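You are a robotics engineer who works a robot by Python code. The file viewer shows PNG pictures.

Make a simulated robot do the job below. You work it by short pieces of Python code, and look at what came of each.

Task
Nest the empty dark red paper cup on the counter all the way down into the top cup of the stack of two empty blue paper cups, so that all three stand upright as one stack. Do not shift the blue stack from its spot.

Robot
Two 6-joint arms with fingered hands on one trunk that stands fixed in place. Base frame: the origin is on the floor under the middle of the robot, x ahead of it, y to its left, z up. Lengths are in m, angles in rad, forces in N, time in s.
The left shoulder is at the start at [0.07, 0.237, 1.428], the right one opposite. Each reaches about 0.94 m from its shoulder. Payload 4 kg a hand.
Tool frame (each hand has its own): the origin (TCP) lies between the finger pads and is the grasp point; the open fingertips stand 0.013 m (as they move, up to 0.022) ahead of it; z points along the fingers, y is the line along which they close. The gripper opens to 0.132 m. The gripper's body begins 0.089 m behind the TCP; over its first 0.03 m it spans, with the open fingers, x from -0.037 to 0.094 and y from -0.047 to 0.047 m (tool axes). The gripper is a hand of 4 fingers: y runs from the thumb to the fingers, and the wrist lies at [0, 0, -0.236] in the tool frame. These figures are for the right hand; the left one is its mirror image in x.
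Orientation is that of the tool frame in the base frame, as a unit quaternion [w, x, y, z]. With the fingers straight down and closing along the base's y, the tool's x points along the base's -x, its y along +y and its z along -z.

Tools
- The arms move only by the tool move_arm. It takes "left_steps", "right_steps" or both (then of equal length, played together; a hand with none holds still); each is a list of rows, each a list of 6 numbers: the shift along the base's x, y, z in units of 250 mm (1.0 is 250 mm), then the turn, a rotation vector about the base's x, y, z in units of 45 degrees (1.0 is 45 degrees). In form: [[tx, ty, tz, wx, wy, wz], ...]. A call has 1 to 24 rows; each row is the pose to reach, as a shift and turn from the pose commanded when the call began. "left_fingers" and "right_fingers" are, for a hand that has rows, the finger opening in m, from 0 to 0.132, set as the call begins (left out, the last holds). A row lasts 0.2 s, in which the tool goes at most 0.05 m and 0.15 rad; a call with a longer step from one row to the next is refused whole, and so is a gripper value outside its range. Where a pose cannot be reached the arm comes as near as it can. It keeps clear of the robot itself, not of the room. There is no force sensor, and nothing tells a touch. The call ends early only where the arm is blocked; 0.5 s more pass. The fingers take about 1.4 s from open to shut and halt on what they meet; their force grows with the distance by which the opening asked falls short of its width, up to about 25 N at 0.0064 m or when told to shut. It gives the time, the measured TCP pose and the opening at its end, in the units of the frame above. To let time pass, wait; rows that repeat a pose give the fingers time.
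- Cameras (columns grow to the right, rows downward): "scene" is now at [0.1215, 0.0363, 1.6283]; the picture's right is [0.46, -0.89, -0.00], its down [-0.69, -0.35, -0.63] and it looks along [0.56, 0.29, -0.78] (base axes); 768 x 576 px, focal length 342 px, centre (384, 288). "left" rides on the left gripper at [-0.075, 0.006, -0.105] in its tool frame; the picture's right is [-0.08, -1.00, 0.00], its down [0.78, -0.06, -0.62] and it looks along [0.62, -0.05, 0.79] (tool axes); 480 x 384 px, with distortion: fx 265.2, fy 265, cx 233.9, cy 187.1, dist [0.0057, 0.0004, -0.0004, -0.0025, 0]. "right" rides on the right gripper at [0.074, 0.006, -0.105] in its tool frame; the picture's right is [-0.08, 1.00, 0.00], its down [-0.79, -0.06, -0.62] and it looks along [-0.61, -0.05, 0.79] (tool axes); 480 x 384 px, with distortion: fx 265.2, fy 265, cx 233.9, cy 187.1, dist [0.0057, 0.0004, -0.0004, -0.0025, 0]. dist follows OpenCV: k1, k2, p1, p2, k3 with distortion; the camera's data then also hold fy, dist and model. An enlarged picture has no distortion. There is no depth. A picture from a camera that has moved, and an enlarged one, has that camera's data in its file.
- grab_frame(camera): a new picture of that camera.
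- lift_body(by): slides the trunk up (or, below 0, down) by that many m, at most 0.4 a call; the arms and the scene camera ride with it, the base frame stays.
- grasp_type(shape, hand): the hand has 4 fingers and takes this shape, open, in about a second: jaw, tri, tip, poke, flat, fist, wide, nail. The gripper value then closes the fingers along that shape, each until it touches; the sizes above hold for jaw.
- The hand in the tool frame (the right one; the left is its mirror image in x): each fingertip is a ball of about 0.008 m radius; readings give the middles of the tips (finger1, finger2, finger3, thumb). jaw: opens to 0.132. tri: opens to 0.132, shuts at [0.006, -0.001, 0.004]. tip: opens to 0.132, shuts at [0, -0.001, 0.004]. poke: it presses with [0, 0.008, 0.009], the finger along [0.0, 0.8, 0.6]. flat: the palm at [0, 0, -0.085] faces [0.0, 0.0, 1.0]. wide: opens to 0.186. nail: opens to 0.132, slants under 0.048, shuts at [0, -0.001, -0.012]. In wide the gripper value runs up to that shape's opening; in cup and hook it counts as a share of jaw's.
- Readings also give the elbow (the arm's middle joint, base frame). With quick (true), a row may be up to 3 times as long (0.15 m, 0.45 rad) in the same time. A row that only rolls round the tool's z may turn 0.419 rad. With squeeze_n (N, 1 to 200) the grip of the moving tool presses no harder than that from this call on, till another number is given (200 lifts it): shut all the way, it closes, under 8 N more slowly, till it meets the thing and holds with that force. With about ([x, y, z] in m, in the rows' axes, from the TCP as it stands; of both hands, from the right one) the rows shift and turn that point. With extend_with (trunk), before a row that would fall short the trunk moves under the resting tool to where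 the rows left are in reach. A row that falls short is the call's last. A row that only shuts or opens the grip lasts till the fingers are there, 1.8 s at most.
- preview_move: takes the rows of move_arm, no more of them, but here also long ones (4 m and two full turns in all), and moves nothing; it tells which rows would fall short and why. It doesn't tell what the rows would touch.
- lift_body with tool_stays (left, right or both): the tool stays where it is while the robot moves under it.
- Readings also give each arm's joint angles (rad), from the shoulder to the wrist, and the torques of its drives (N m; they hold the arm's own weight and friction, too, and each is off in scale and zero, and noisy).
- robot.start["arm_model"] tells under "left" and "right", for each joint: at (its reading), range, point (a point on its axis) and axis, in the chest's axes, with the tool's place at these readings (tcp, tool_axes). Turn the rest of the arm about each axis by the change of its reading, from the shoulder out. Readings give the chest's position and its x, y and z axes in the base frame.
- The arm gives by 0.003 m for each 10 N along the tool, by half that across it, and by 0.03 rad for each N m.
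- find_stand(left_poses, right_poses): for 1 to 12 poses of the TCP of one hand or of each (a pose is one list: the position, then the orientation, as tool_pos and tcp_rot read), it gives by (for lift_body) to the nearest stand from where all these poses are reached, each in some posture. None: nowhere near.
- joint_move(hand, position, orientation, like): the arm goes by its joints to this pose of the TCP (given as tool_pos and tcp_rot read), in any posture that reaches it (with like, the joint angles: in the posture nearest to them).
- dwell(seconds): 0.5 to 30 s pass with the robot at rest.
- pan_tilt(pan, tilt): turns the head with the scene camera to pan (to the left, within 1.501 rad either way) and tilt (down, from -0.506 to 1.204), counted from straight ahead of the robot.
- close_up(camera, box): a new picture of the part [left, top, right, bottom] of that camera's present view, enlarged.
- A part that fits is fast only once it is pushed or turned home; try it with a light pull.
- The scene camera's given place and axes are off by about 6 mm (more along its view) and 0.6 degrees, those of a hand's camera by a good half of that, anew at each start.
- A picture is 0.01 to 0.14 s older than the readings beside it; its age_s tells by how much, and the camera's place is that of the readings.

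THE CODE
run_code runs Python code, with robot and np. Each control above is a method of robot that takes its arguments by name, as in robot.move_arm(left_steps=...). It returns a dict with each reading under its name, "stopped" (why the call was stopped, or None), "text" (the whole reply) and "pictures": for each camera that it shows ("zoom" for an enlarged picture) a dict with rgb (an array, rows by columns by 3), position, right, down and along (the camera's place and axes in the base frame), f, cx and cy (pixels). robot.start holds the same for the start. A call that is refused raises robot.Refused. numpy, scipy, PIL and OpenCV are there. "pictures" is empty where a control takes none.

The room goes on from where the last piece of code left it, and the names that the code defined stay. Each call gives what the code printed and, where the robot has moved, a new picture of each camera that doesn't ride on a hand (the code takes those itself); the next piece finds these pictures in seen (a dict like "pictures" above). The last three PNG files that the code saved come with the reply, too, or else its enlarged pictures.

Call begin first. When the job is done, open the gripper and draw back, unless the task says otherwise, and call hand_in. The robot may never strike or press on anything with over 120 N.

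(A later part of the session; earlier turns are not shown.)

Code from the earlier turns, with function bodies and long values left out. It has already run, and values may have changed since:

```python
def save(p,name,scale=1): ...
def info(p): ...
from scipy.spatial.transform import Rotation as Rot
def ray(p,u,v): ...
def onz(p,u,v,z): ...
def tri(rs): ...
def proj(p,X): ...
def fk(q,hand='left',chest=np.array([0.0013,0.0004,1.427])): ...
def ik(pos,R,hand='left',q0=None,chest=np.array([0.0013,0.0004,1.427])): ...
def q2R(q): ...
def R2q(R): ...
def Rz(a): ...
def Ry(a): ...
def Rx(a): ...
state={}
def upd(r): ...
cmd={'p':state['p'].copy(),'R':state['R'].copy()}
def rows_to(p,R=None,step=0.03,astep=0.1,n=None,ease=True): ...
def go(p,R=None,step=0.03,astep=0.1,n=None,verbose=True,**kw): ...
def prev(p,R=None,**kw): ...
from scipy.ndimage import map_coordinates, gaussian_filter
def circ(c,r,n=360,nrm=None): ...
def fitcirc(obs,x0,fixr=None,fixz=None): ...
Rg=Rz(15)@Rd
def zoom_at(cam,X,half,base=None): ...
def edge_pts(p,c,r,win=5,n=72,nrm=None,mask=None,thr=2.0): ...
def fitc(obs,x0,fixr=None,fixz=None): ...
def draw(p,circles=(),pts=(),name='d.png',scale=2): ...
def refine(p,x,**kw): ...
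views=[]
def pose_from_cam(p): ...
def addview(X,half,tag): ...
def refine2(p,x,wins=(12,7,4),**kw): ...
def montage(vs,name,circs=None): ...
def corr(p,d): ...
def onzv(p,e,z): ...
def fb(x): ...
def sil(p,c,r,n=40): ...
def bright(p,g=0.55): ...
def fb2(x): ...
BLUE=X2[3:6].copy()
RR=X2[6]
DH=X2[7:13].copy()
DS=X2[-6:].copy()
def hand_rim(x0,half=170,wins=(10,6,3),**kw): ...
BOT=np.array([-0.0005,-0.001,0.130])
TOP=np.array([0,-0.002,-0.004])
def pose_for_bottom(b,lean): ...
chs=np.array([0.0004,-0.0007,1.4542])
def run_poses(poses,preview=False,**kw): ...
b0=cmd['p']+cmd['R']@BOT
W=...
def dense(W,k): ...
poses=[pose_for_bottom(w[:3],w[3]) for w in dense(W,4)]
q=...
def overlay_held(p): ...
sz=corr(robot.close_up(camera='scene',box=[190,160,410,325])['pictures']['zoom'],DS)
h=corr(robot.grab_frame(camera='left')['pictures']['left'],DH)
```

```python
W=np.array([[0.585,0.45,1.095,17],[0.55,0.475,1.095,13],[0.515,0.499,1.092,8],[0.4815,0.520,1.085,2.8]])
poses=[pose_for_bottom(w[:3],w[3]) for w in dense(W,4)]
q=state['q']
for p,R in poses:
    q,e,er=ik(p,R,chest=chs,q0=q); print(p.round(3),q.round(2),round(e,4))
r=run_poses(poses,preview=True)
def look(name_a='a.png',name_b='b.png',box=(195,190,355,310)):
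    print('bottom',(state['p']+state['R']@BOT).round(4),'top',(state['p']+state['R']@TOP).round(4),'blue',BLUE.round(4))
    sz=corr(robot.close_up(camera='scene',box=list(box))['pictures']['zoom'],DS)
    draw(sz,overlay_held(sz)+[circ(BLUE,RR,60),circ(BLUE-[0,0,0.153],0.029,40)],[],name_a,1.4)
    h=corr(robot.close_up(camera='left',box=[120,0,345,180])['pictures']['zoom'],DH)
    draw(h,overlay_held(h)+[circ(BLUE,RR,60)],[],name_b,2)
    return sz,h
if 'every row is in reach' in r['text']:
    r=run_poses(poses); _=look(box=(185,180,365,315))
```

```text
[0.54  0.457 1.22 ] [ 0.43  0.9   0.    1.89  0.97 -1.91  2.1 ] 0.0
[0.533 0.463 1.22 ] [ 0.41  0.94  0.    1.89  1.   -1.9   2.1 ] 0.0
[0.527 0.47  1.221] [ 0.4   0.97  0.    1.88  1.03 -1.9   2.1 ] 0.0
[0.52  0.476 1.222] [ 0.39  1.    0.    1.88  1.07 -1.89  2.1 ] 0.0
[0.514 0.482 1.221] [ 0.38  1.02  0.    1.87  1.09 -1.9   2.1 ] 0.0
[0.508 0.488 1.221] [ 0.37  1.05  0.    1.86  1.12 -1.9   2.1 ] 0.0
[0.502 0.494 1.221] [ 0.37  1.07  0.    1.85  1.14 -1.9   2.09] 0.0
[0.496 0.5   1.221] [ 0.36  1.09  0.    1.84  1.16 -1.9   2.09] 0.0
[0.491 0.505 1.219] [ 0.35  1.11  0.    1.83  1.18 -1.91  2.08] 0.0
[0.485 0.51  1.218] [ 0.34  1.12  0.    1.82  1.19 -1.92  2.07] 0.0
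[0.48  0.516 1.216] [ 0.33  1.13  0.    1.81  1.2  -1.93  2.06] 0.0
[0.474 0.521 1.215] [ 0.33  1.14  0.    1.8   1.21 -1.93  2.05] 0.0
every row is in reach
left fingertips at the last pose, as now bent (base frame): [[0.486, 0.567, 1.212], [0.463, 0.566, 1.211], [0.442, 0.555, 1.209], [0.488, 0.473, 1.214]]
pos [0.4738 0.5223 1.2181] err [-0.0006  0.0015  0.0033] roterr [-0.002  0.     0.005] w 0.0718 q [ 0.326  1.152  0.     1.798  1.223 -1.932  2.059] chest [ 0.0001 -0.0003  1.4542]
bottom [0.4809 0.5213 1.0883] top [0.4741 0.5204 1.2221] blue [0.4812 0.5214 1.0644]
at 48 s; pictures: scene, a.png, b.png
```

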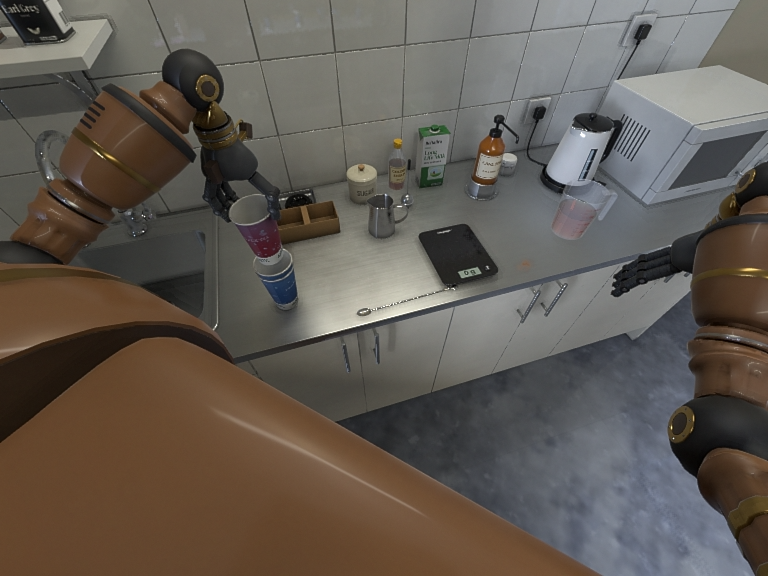

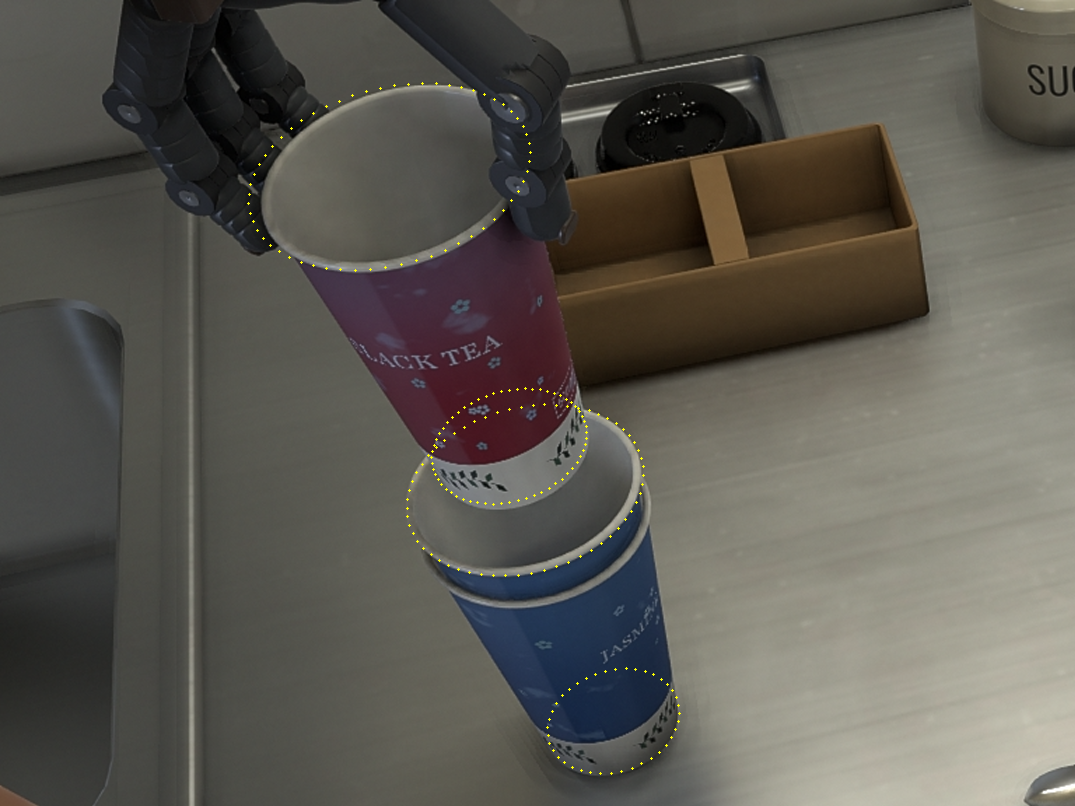

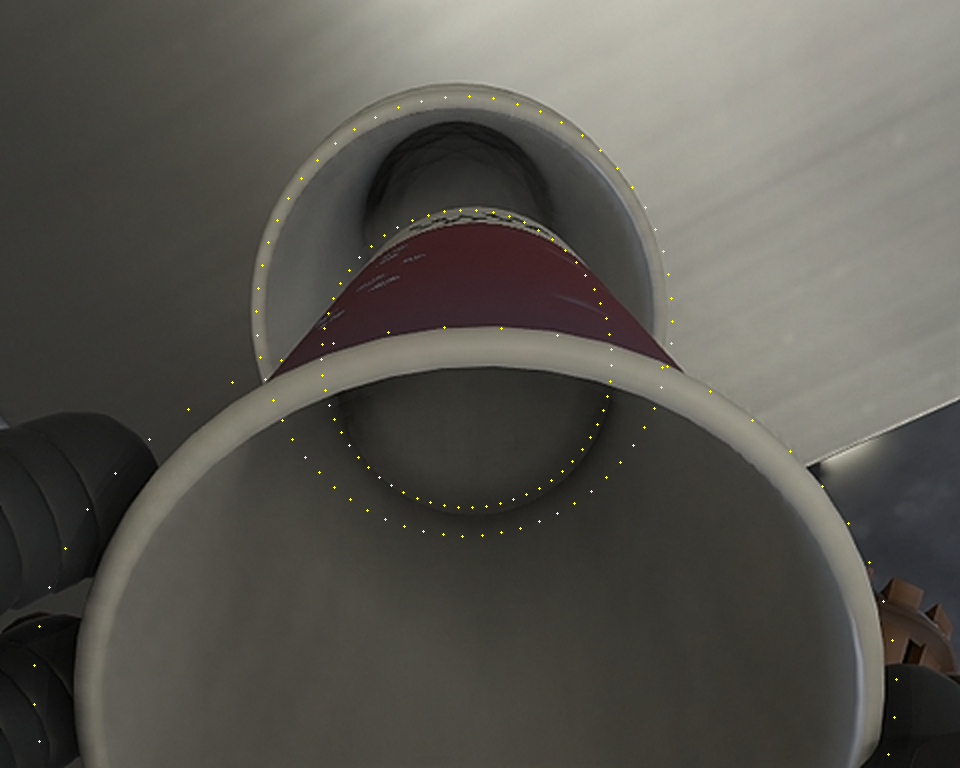

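```python
W=np.array([[0.4815,0.520,1.085,2.8],[0.482,0.521,1.05,1.6],[0.482,0.521,1.02,0],[0.482,0.521,0.995,0]])
poses=[pose_for_bottom(w[:3],w[3]) for w in dense(W,4)]
r=run_poses(poses); sz,h=look(box=(195,200,355,320))
```

```text
pos [0.4807 0.5225 1.1246] err [-0.0006  0.0007 -0.0004] roterr [ 0.004 -0.003  0.005] w 0.0718 q [ 0.251  0.981  0.     1.705  1.009 -1.894  1.955] chest [ 0.0004 -0.0005  1.4542]
bottom [0.4819 0.5223 0.9946] top [0.4812 0.5206 1.1286] blue [0.4812 0.5214 1.0644]
at 51 s; pictures: scene, a.png, b.png
```

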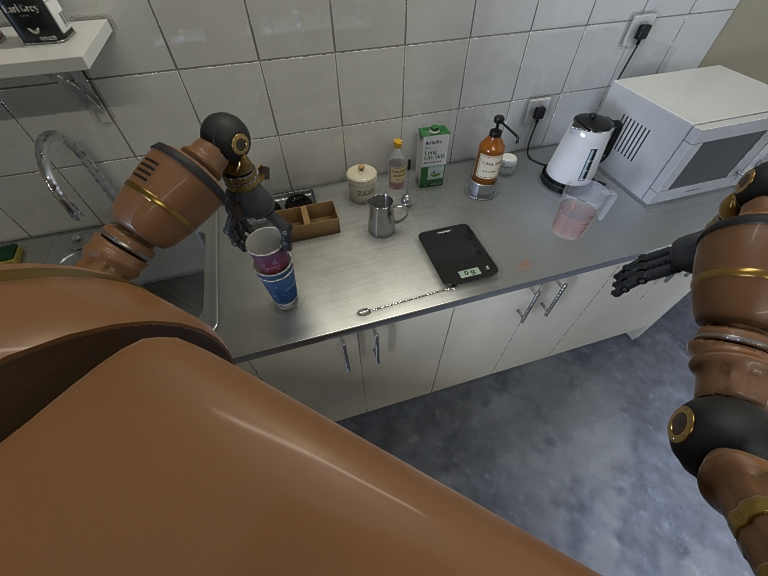

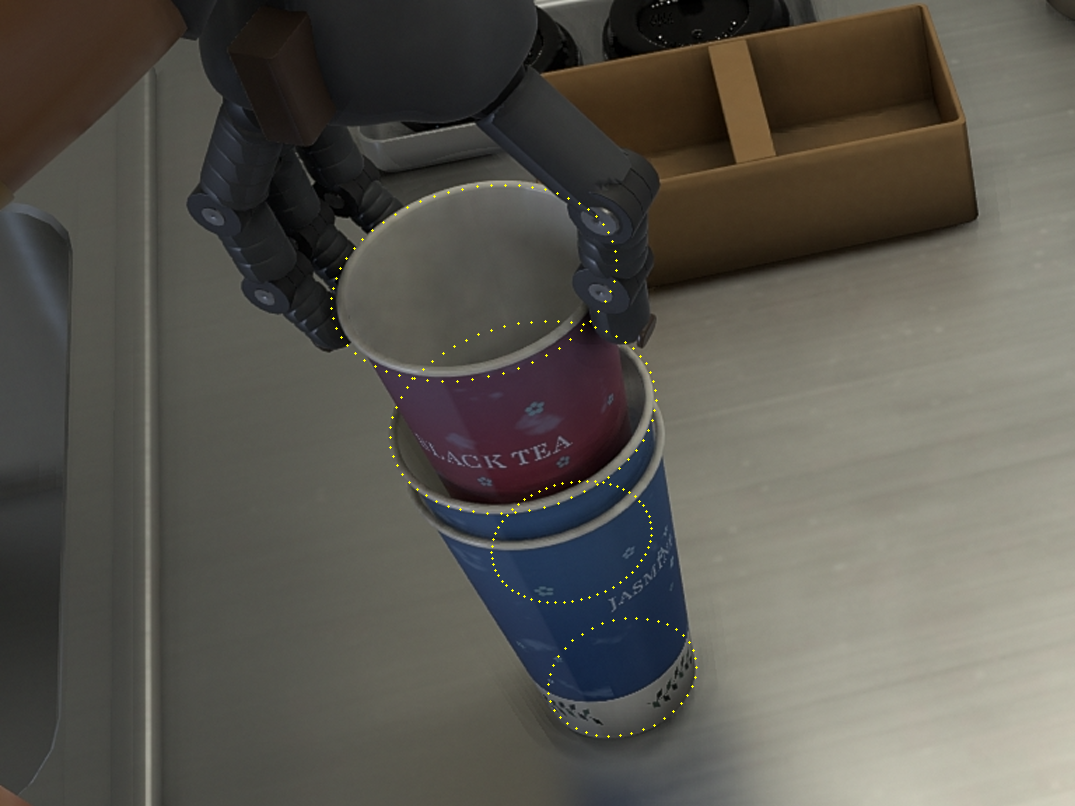

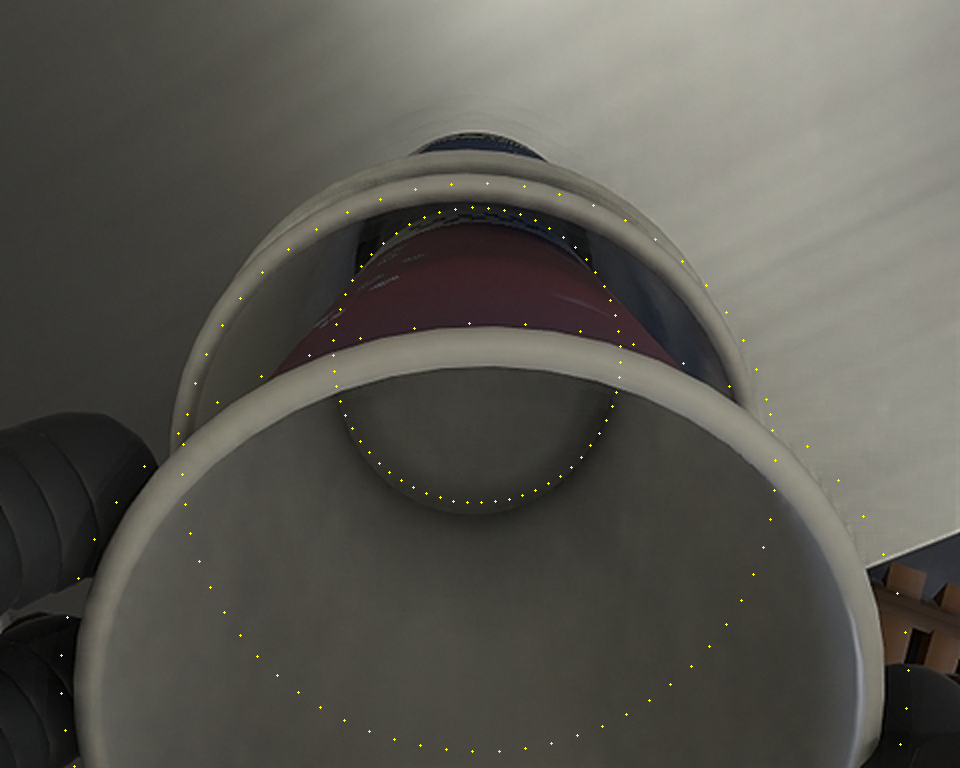

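```python
p=cmd['p']+np.array([0.0005,0.0011,0]); 
r=go([p[0],p[1],1.095],Rg,step=0.006); sz,h=look(box=(208,215,336,311))
h2=corr(robot.close_up(camera='left',box=[90,30,390,270])['pictures']['zoom'],DH); save(h2,'c.png',2)
```

```text
pos [0.4816 0.5251 1.0959] err [-0.0002  0.0022  0.0009] roterr [ 0.003 -0.004  0.005] w 0.0718 q [ 0.218  0.944  0.     1.674  0.963 -1.847  1.923] chest [ 0.0003 -0.0006  1.4542]
bottom [0.4828 0.5246 0.9659] top [0.4821 0.5232 1.0999] blue [0.4812 0.5214 1.0644]
at 53 s; pictures: scene, a.png, b.png, c.png
```

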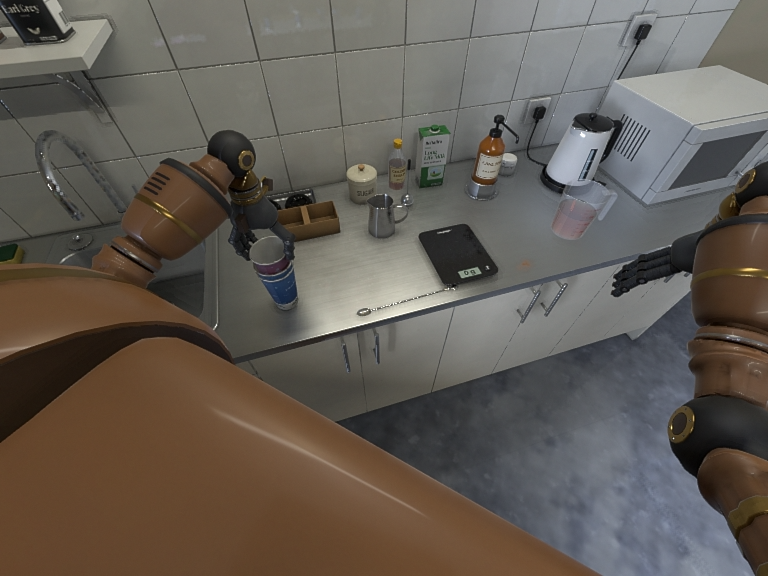

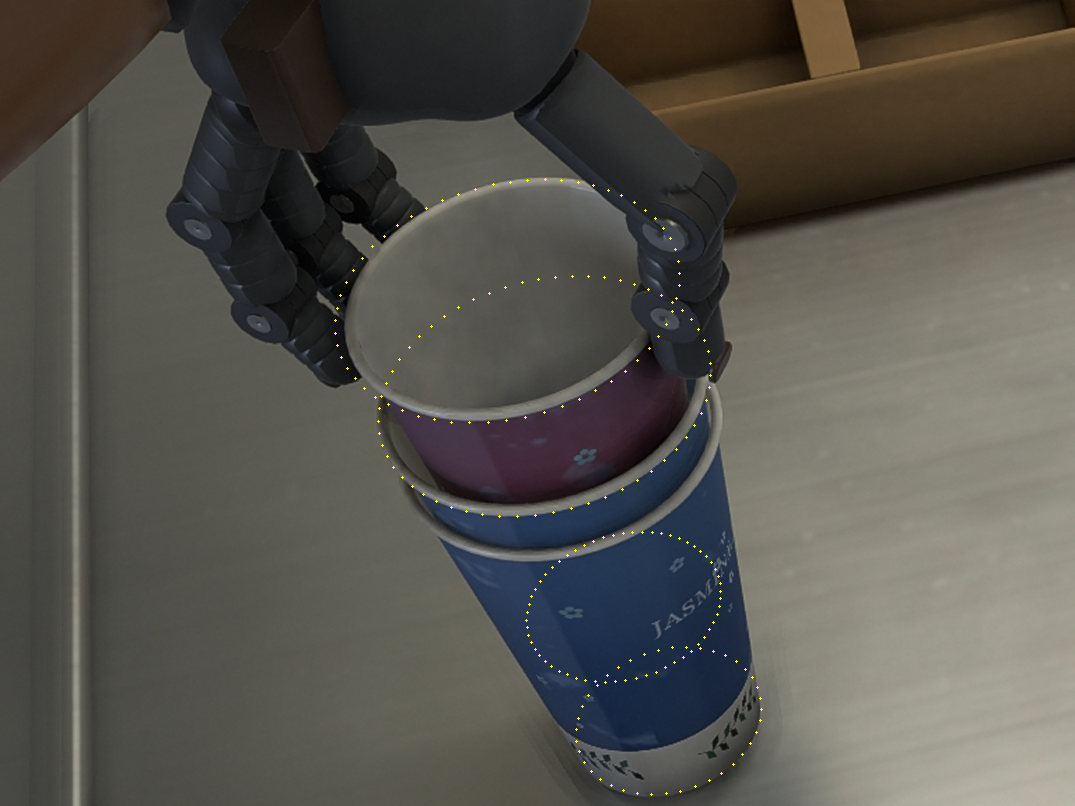

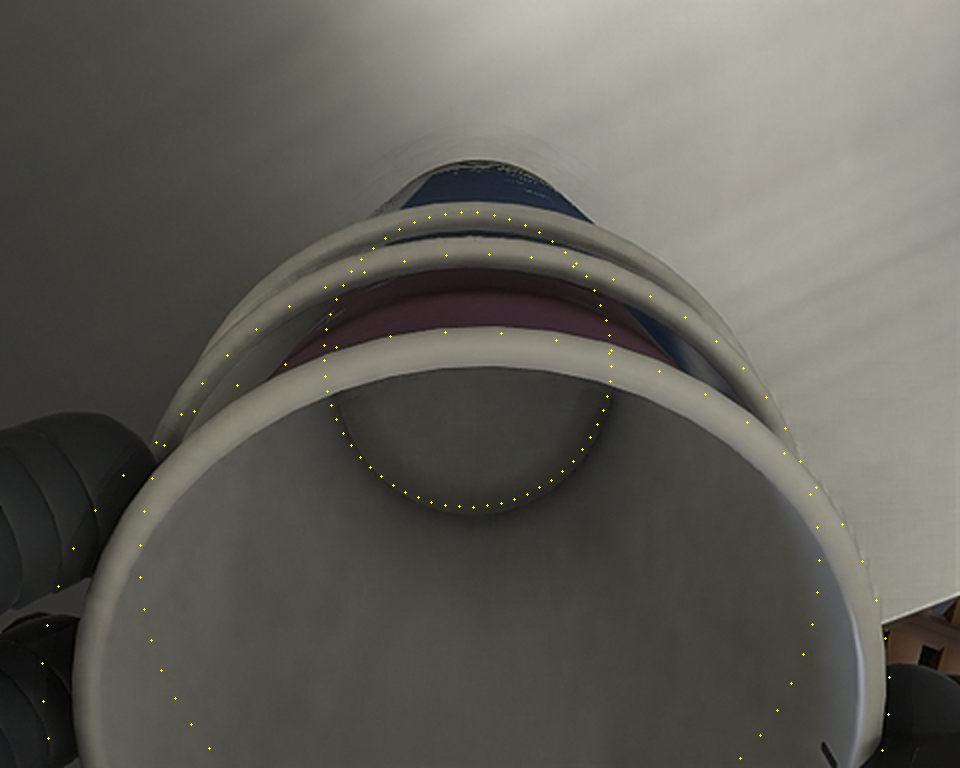

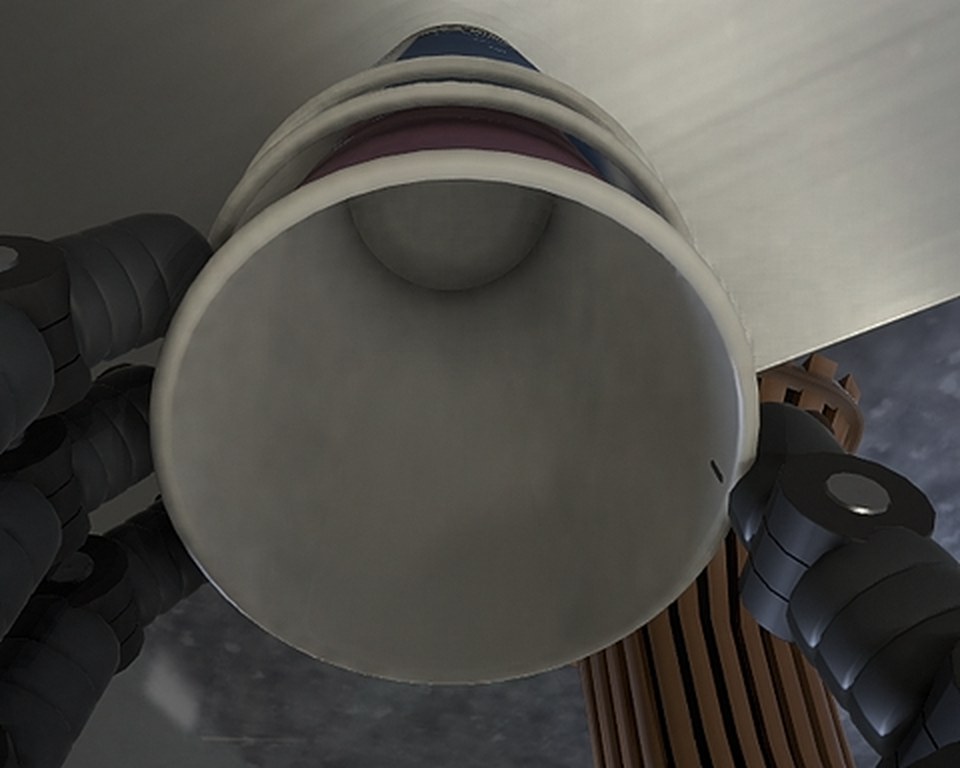

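```python
r=go([cmd['p'][0],cmd['p'][1]-0.0004,1.0815],Rg,step=0.003); sz,h=look(box=(208,215,336,311)); print(r['left_fingertips'])
```

```text
pos [0.4803 0.5237 1.084 ] err [-0.0015  0.0012  0.0025] roterr [ 0.004 -0.003  0.003] w 0.0712 q [ 0.206  0.925  0.     1.66   0.939 -1.827  1.909] chest [ 0.0002 -0.0006  1.4542]
bottom [0.4815 0.5234 0.954 ] top [0.4808 0.5218 1.088 ] blue [0.4812 0.5214 1.0644]
[[-0.0227, 0.0385, 0.0047], [0.0008, 0.0451, 0.0051], [0.0236, 0.0387, 0.005], [-0.0003, -0.0503, 0.0027]]
at 54 s; pictures: scene, a.png, b.png
```

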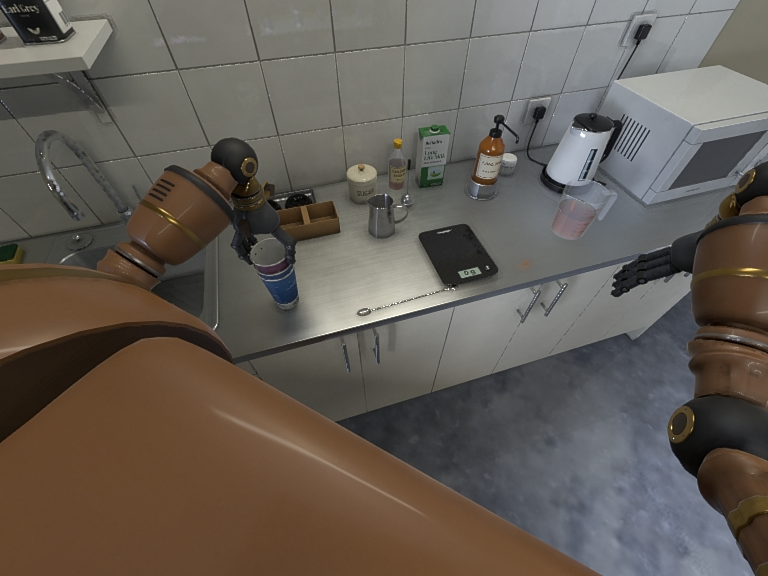

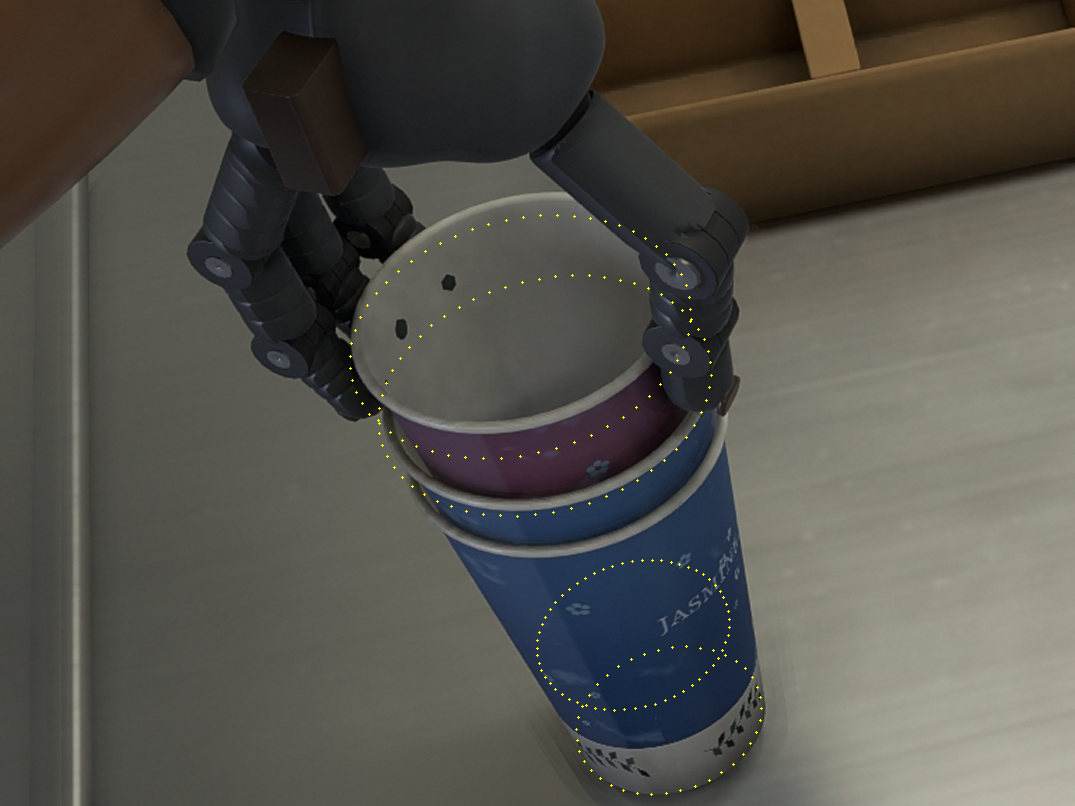

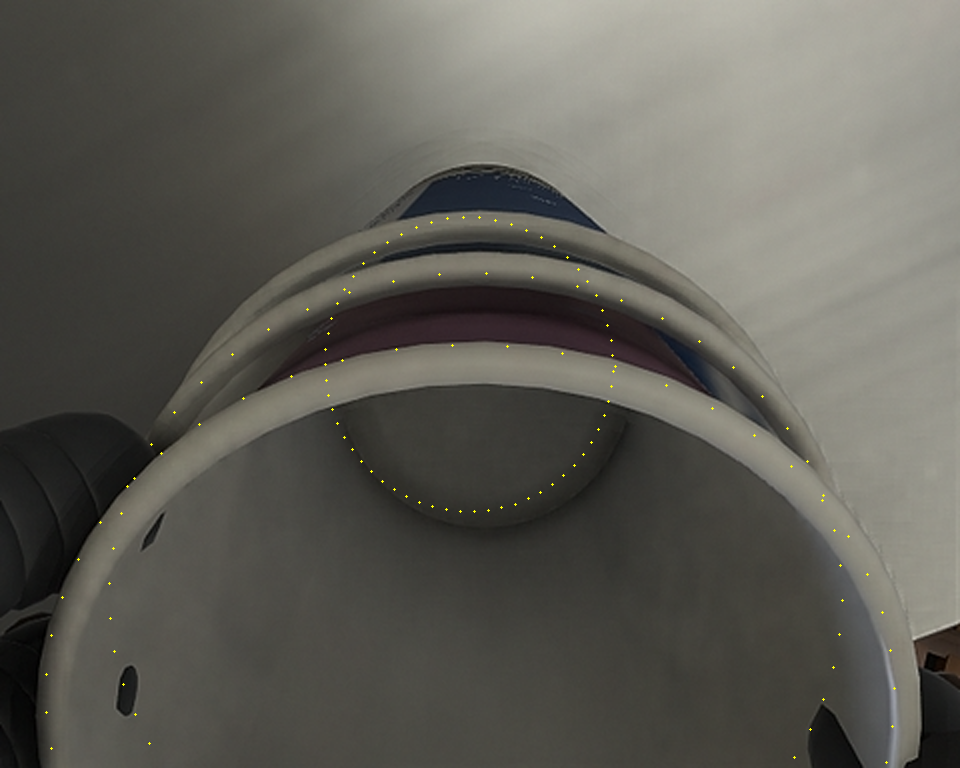

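```python
r=go(cmd['p'],n=1,left_fingers=0.10)
r=go(cmd['p'],n=3,left_fingers=0.118); print(r['left_fingertips'])
r=go(cmd['p']+[0,0,0.05],step=0.012)
sz=corr(robot.close_up(camera='scene',box=[208,220,336,316])['pictures']['zoom'],DS)
draw(sz,[circ(BLUE,RR,60),circ(BLUE+[0,0,0.0185],RR,60),circ(BLUE-[0,0,0.153],0.029,40)],[],'a.png',1.4)
z,e,x,m=hand_rim([*(BLUE+[0,0,0.025]),RR],half=150,wins=(12,7,3)); print(x,m,len(e))
draw(z,[circ(x[:3],RR,90)],e,'b.png')
```

```text
pos [0.4798 0.5234 1.0835] err [-0.002   0.0009  0.002 ] roterr [ 0.005 -0.005  0.005] w 0.0987 q [ 0.202  0.927  0.     1.663  0.941 -1.826  1.913] chest [ 0.0003 -0.0006  1.4542]
pos [0.4798 0.5233 1.0835] err [-0.002   0.0008  0.002 ] roterr [ 0.005 -0.005  0.005] w 0.1169 q [ 0.202  0.927  0.     1.663  0.941 -1.826  1.913] chest [ 0.0003 -0.0006  1.4542]
[[-0.0235, 0.0672, 0.0044], [0.0, 0.0671, 0.0046], [0.0229, 0.0654, 0.0049], [-0.0004, -0.0695, 0.0032]]
pos [0.4818 0.5244 1.133 ] err [0.     0.0019 0.0015] roterr [ 0.003 -0.008  0.005] w 0.1169 q [ 0.265  0.986  0.     1.707  1.018 -1.904  1.957] chest [ 0.0002 -0.0007  1.4542]
[0.4835 0.5206 1.095  0.045 ] 0.00011 71
at 58 s; pictures: scene, a.png, b.png
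```

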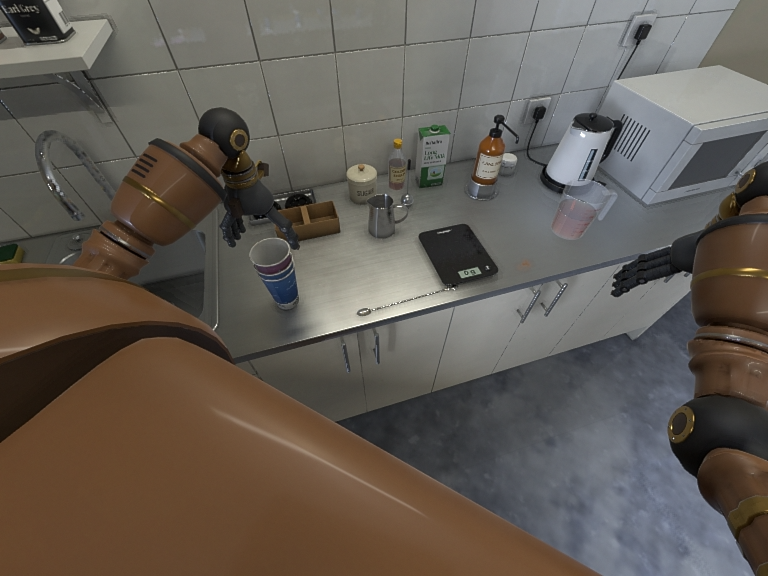

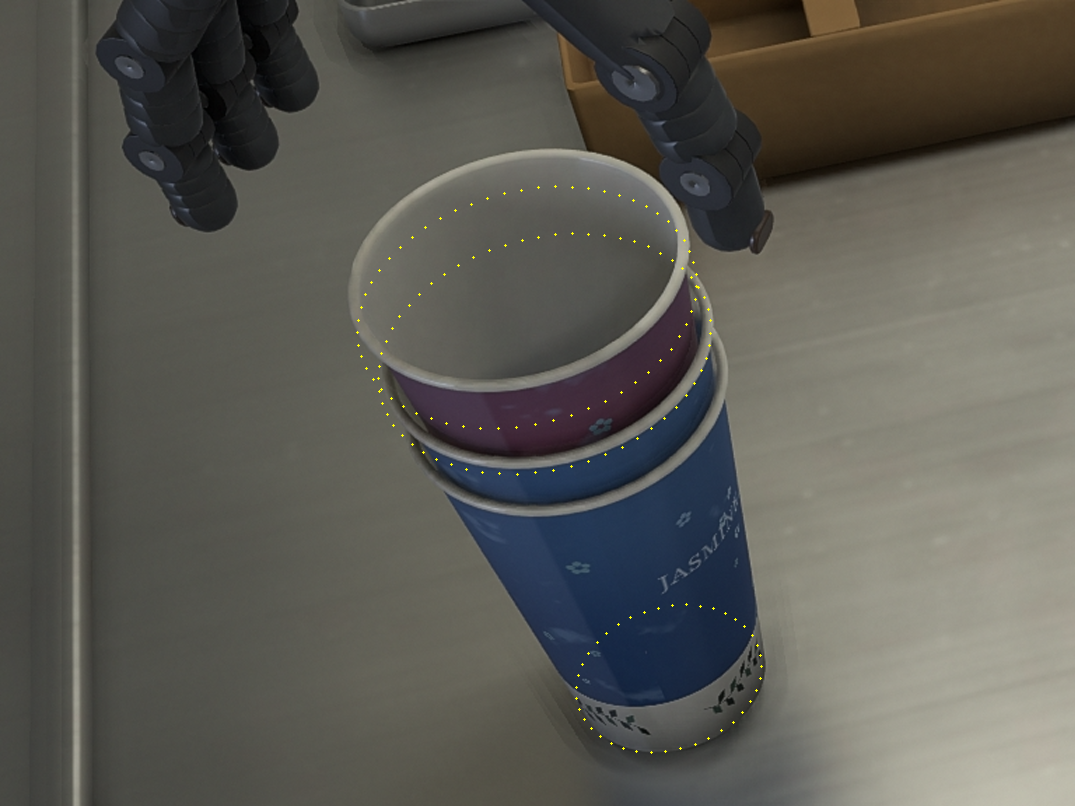

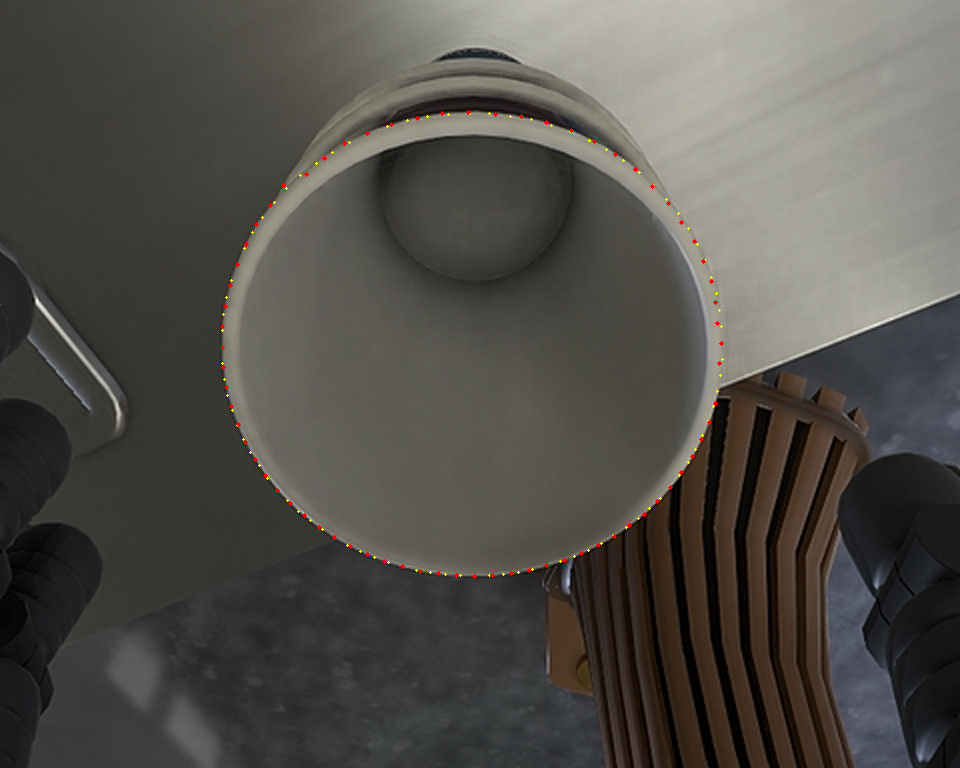

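```python
r=robot.dwell(seconds=5); upd(r)
z,e,x,m=hand_rim([0.4835,0.5206,1.093,RR],half=150,wins=(12,7,3)); print(x,m,len(e))
sz=corr(robot.close_up(camera='scene',box=[208,220,336,316])['pictures']['zoom'],DS)
draw(sz,[],[],'a.png',1.4)
```

```text
[0.4838 0.5208 1.0949 0.045 ] 8e-05 72
at 63 s; pictures: scene, a.png
```

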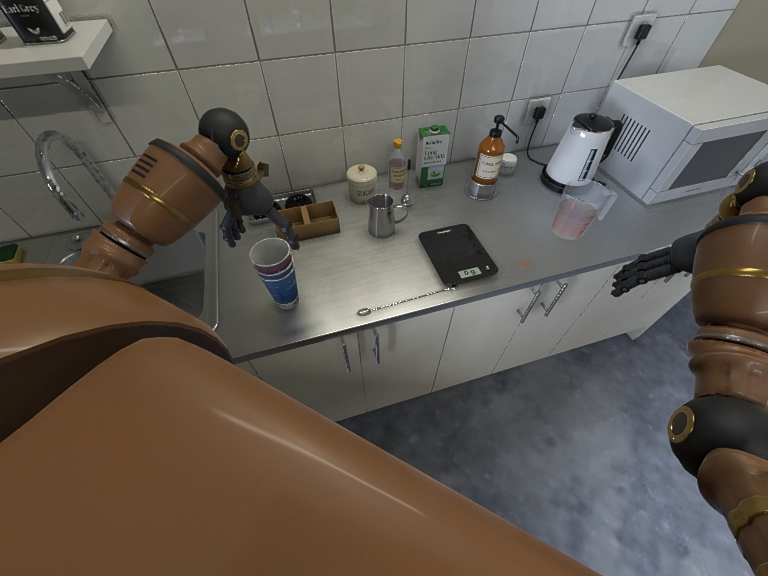

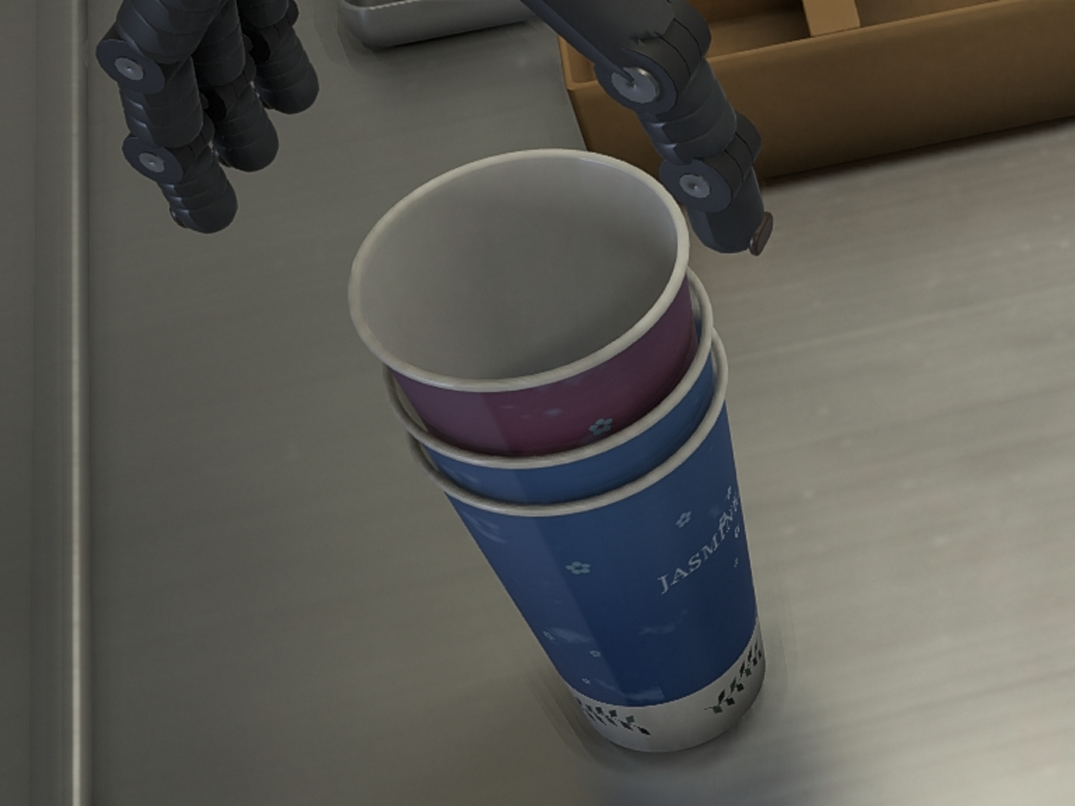

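```python
Ms=[];ps=[]
for v in views:
    if 'tR' in v:
        p=v['p']; C=np.stack([p['right'],p['down'],p['along']],1); Ms.append(v['tR'].T@C); ps.append(v['tR'].T@(np.array(p['position'])-v['tp']))
Mc=Rot.from_matrix(np.array(Ms)).mean().as_matrix(); pc=np.mean(ps,0); print(pc.round(4),np.std(ps,0).round(4),Mc.round(3))
def rim_tool(x0,half=190,wins=(12,7,3)):
    zr_=zoom_at('left',x0[:3],half); z=corr(zr_,DH)
    e,x=refine2(z,np.array([*x0[:3],RR],float),wins=wins); x,m=fitc([(z,e)],x,fixr=RR)
    C=np.stack([zr_['right'],zr_['down'],zr_['along']],1); Rt=C@Mc.T; pt=np.array(zr_['position'])-Rt@pc
    t=Rt.T@(x[:3]-pt); print('rim',x,m,len(e),'in tool',t.round(4),'tool by cam',pt.round(4)); return z,e,x,t
r=go(cmd['p'],n=1,left_fingers=0.066,squeeze_n=12)
r=go([0.4838,0.5195,1.116],Rg,step=0.006); print(r['left_fingertips'])
z,e,x,t=rim_tool([0.4837,0.5207,1.095])
draw(z,[circ(x[:3],RR,90)],e,'b.png')
sz=corr(robot.close_up(camera='scene',box=[208,215,336,311])['pictures']['zoom'],DS); draw(sz,[],[],'a.png',1.4)
```

```text
[-0.0738  0.0053 -0.1053] [0.0018 0.0009 0.0006] [[-0.078  0.785  0.614]
 [-0.997 -0.061 -0.048]
 [-0.    -0.616  0.787]]
pos [0.4817 0.5246 1.1326] err [-0.0001  0.0021  0.0011] roterr [ 0.005 -0.005  0.005] w 0.0662 q [ 0.264  0.986  0.     1.705  1.018 -1.904  1.955] chest [ 0.0003 -0.0006  1.4542]
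pos [0.4829 0.5213 1.1181] err [-0.0009  0.0018  0.0021] roterr [ 0.005 -0.005  0.005] w 0.0662 q [ 0.253  0.955  0.     1.695  0.981 -1.892  1.943] chest [ 0.0004 -0.0006  1.4542]
[[-0.0226, 0.0414, 0.0049], [0.0001, 0.0409, 0.0049], [0.0234, 0.041, 0.0046], [0.0, -0.0432, 0.0039]]
rim [0.4834 0.5218 1.0961 0.045 ] 0.00014 63 in tool [0.0007 0.0015 0.0209] tool by cam [0.4844 0.5204 1.117 ]
at 66 s; pictures: scene, b.png, a.png
```

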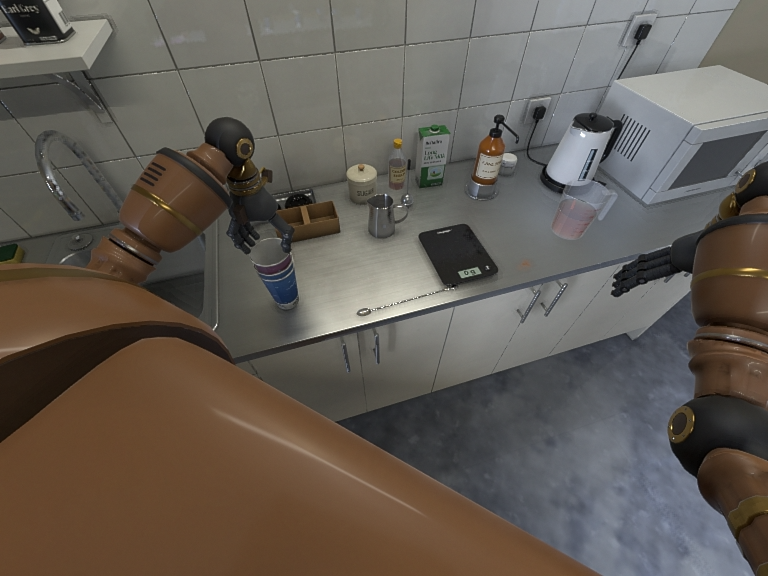

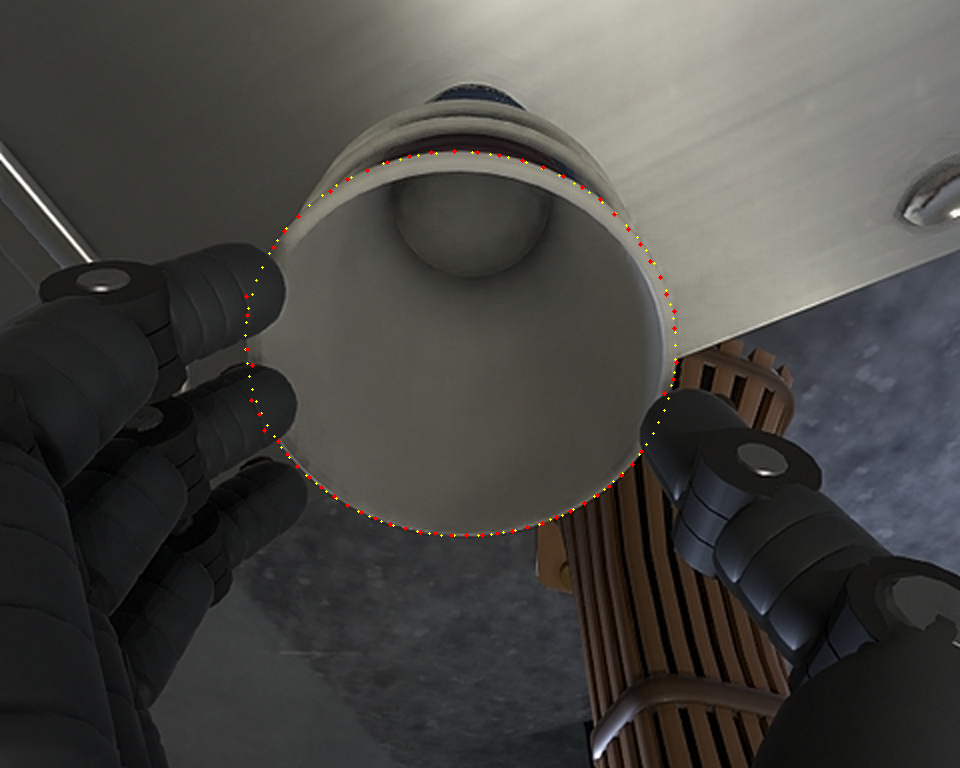

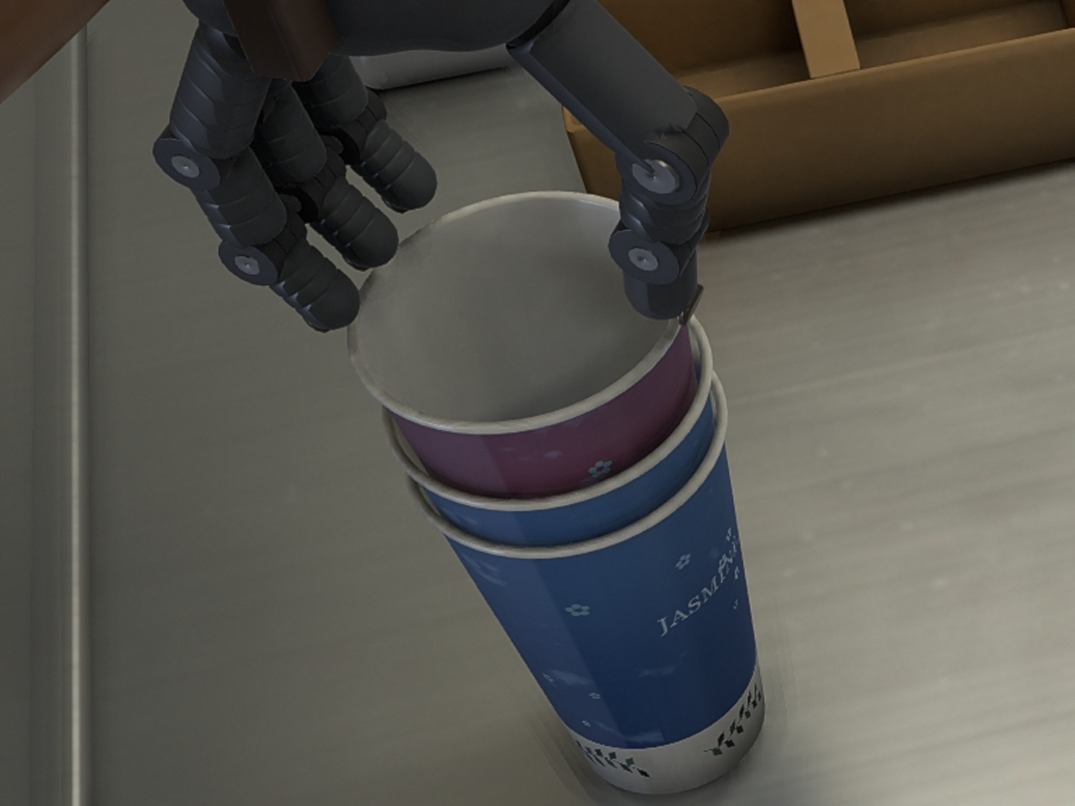

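```python
def scene_rims(name=None):
    sz=corr(robot.close_up(camera='scene',box=[208,215,336,311])['pictures']['zoom'],DS)
    g=np.asarray(sz['rgb']).astype(float)
    # brightness ridge along the near side of the stack
    c=np.array([0.4835,0.521]); d=np.array(sz['position'][:2])-c; d/=np.linalg.norm(d)
    zs=np.arange(1.03,1.11,0.0002); out=[]
    for ang in (-20,0,20):
        dd=Rz(ang)[:2,:2]@d
        uv=proj(sz,np.c_[np.tile(c+dd*0.0435,(len(zs),1)),zs])
        v=map_coordinates(g.min(2),[uv[:,1]-0.5,uv[:,0]-0.5],order=1)
        from scipy.signal import find_peaks
        pk,pr=find_peaks(gaussian_filter(v,3),prominence=10); out.append(zs[pk].round(4).tolist())
    print('rim heights',out)
    if name: draw(sz,[],[],name,1.4)
    return sz
print(state['r']['left_joint torques']); scene_rims()
xy=[0.4838,0.520]
r=go([*xy,1.103],Rg,step=0.002); print(r['left_fingertips'],r['left_joint torques'])
scene_rims('a.png'); z,e,x,t=rim_tool([0.4837,0.5207,1.093]); draw(z,[circ(x[:3],RR,90)],e,'b.png')
```

```text
[11.95, 17.48, -1.17, 2.23, 0.14, 0.48, -0.41]
rim heights [[1.0442, 1.0644, 1.0952], [1.0446, 1.0648, 1.096], [1.0452, 1.0652, 1.0962]]
pos [0.4832 0.5214 1.1059] err [-0.0006  0.0014  0.0029] roterr [ 0.007 -0.007  0.005] w 0.0665 q [ 0.243  0.939  0.     1.682  0.958 -1.876  1.93 ] chest [ 0.0001 -0.0003  1.4551]
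[[-0.0232, 0.0418, 0.0053], [0.0003, 0.0402, 0.0049], [0.0229, 0.0419, 0.0046], [0.0, -0.0432, 0.0039]] [9.83, 14.68, -1.18, 1.07, 0.1, 0.35, -0.47]
rim heights [[1.0456, 1.0692, 1.0952], [1.0464, 1.07, 1.096], [1.0472, 1.0708, 1.097]]
rim [0.4816 0.5245 1.0946 0.045 ] 0.00011 54 in tool [0.0007 0.0048 0.0122] tool by cam [0.4835 0.5199 1.1068]
at 71 s; pictures: scene, a.png, b.png
```

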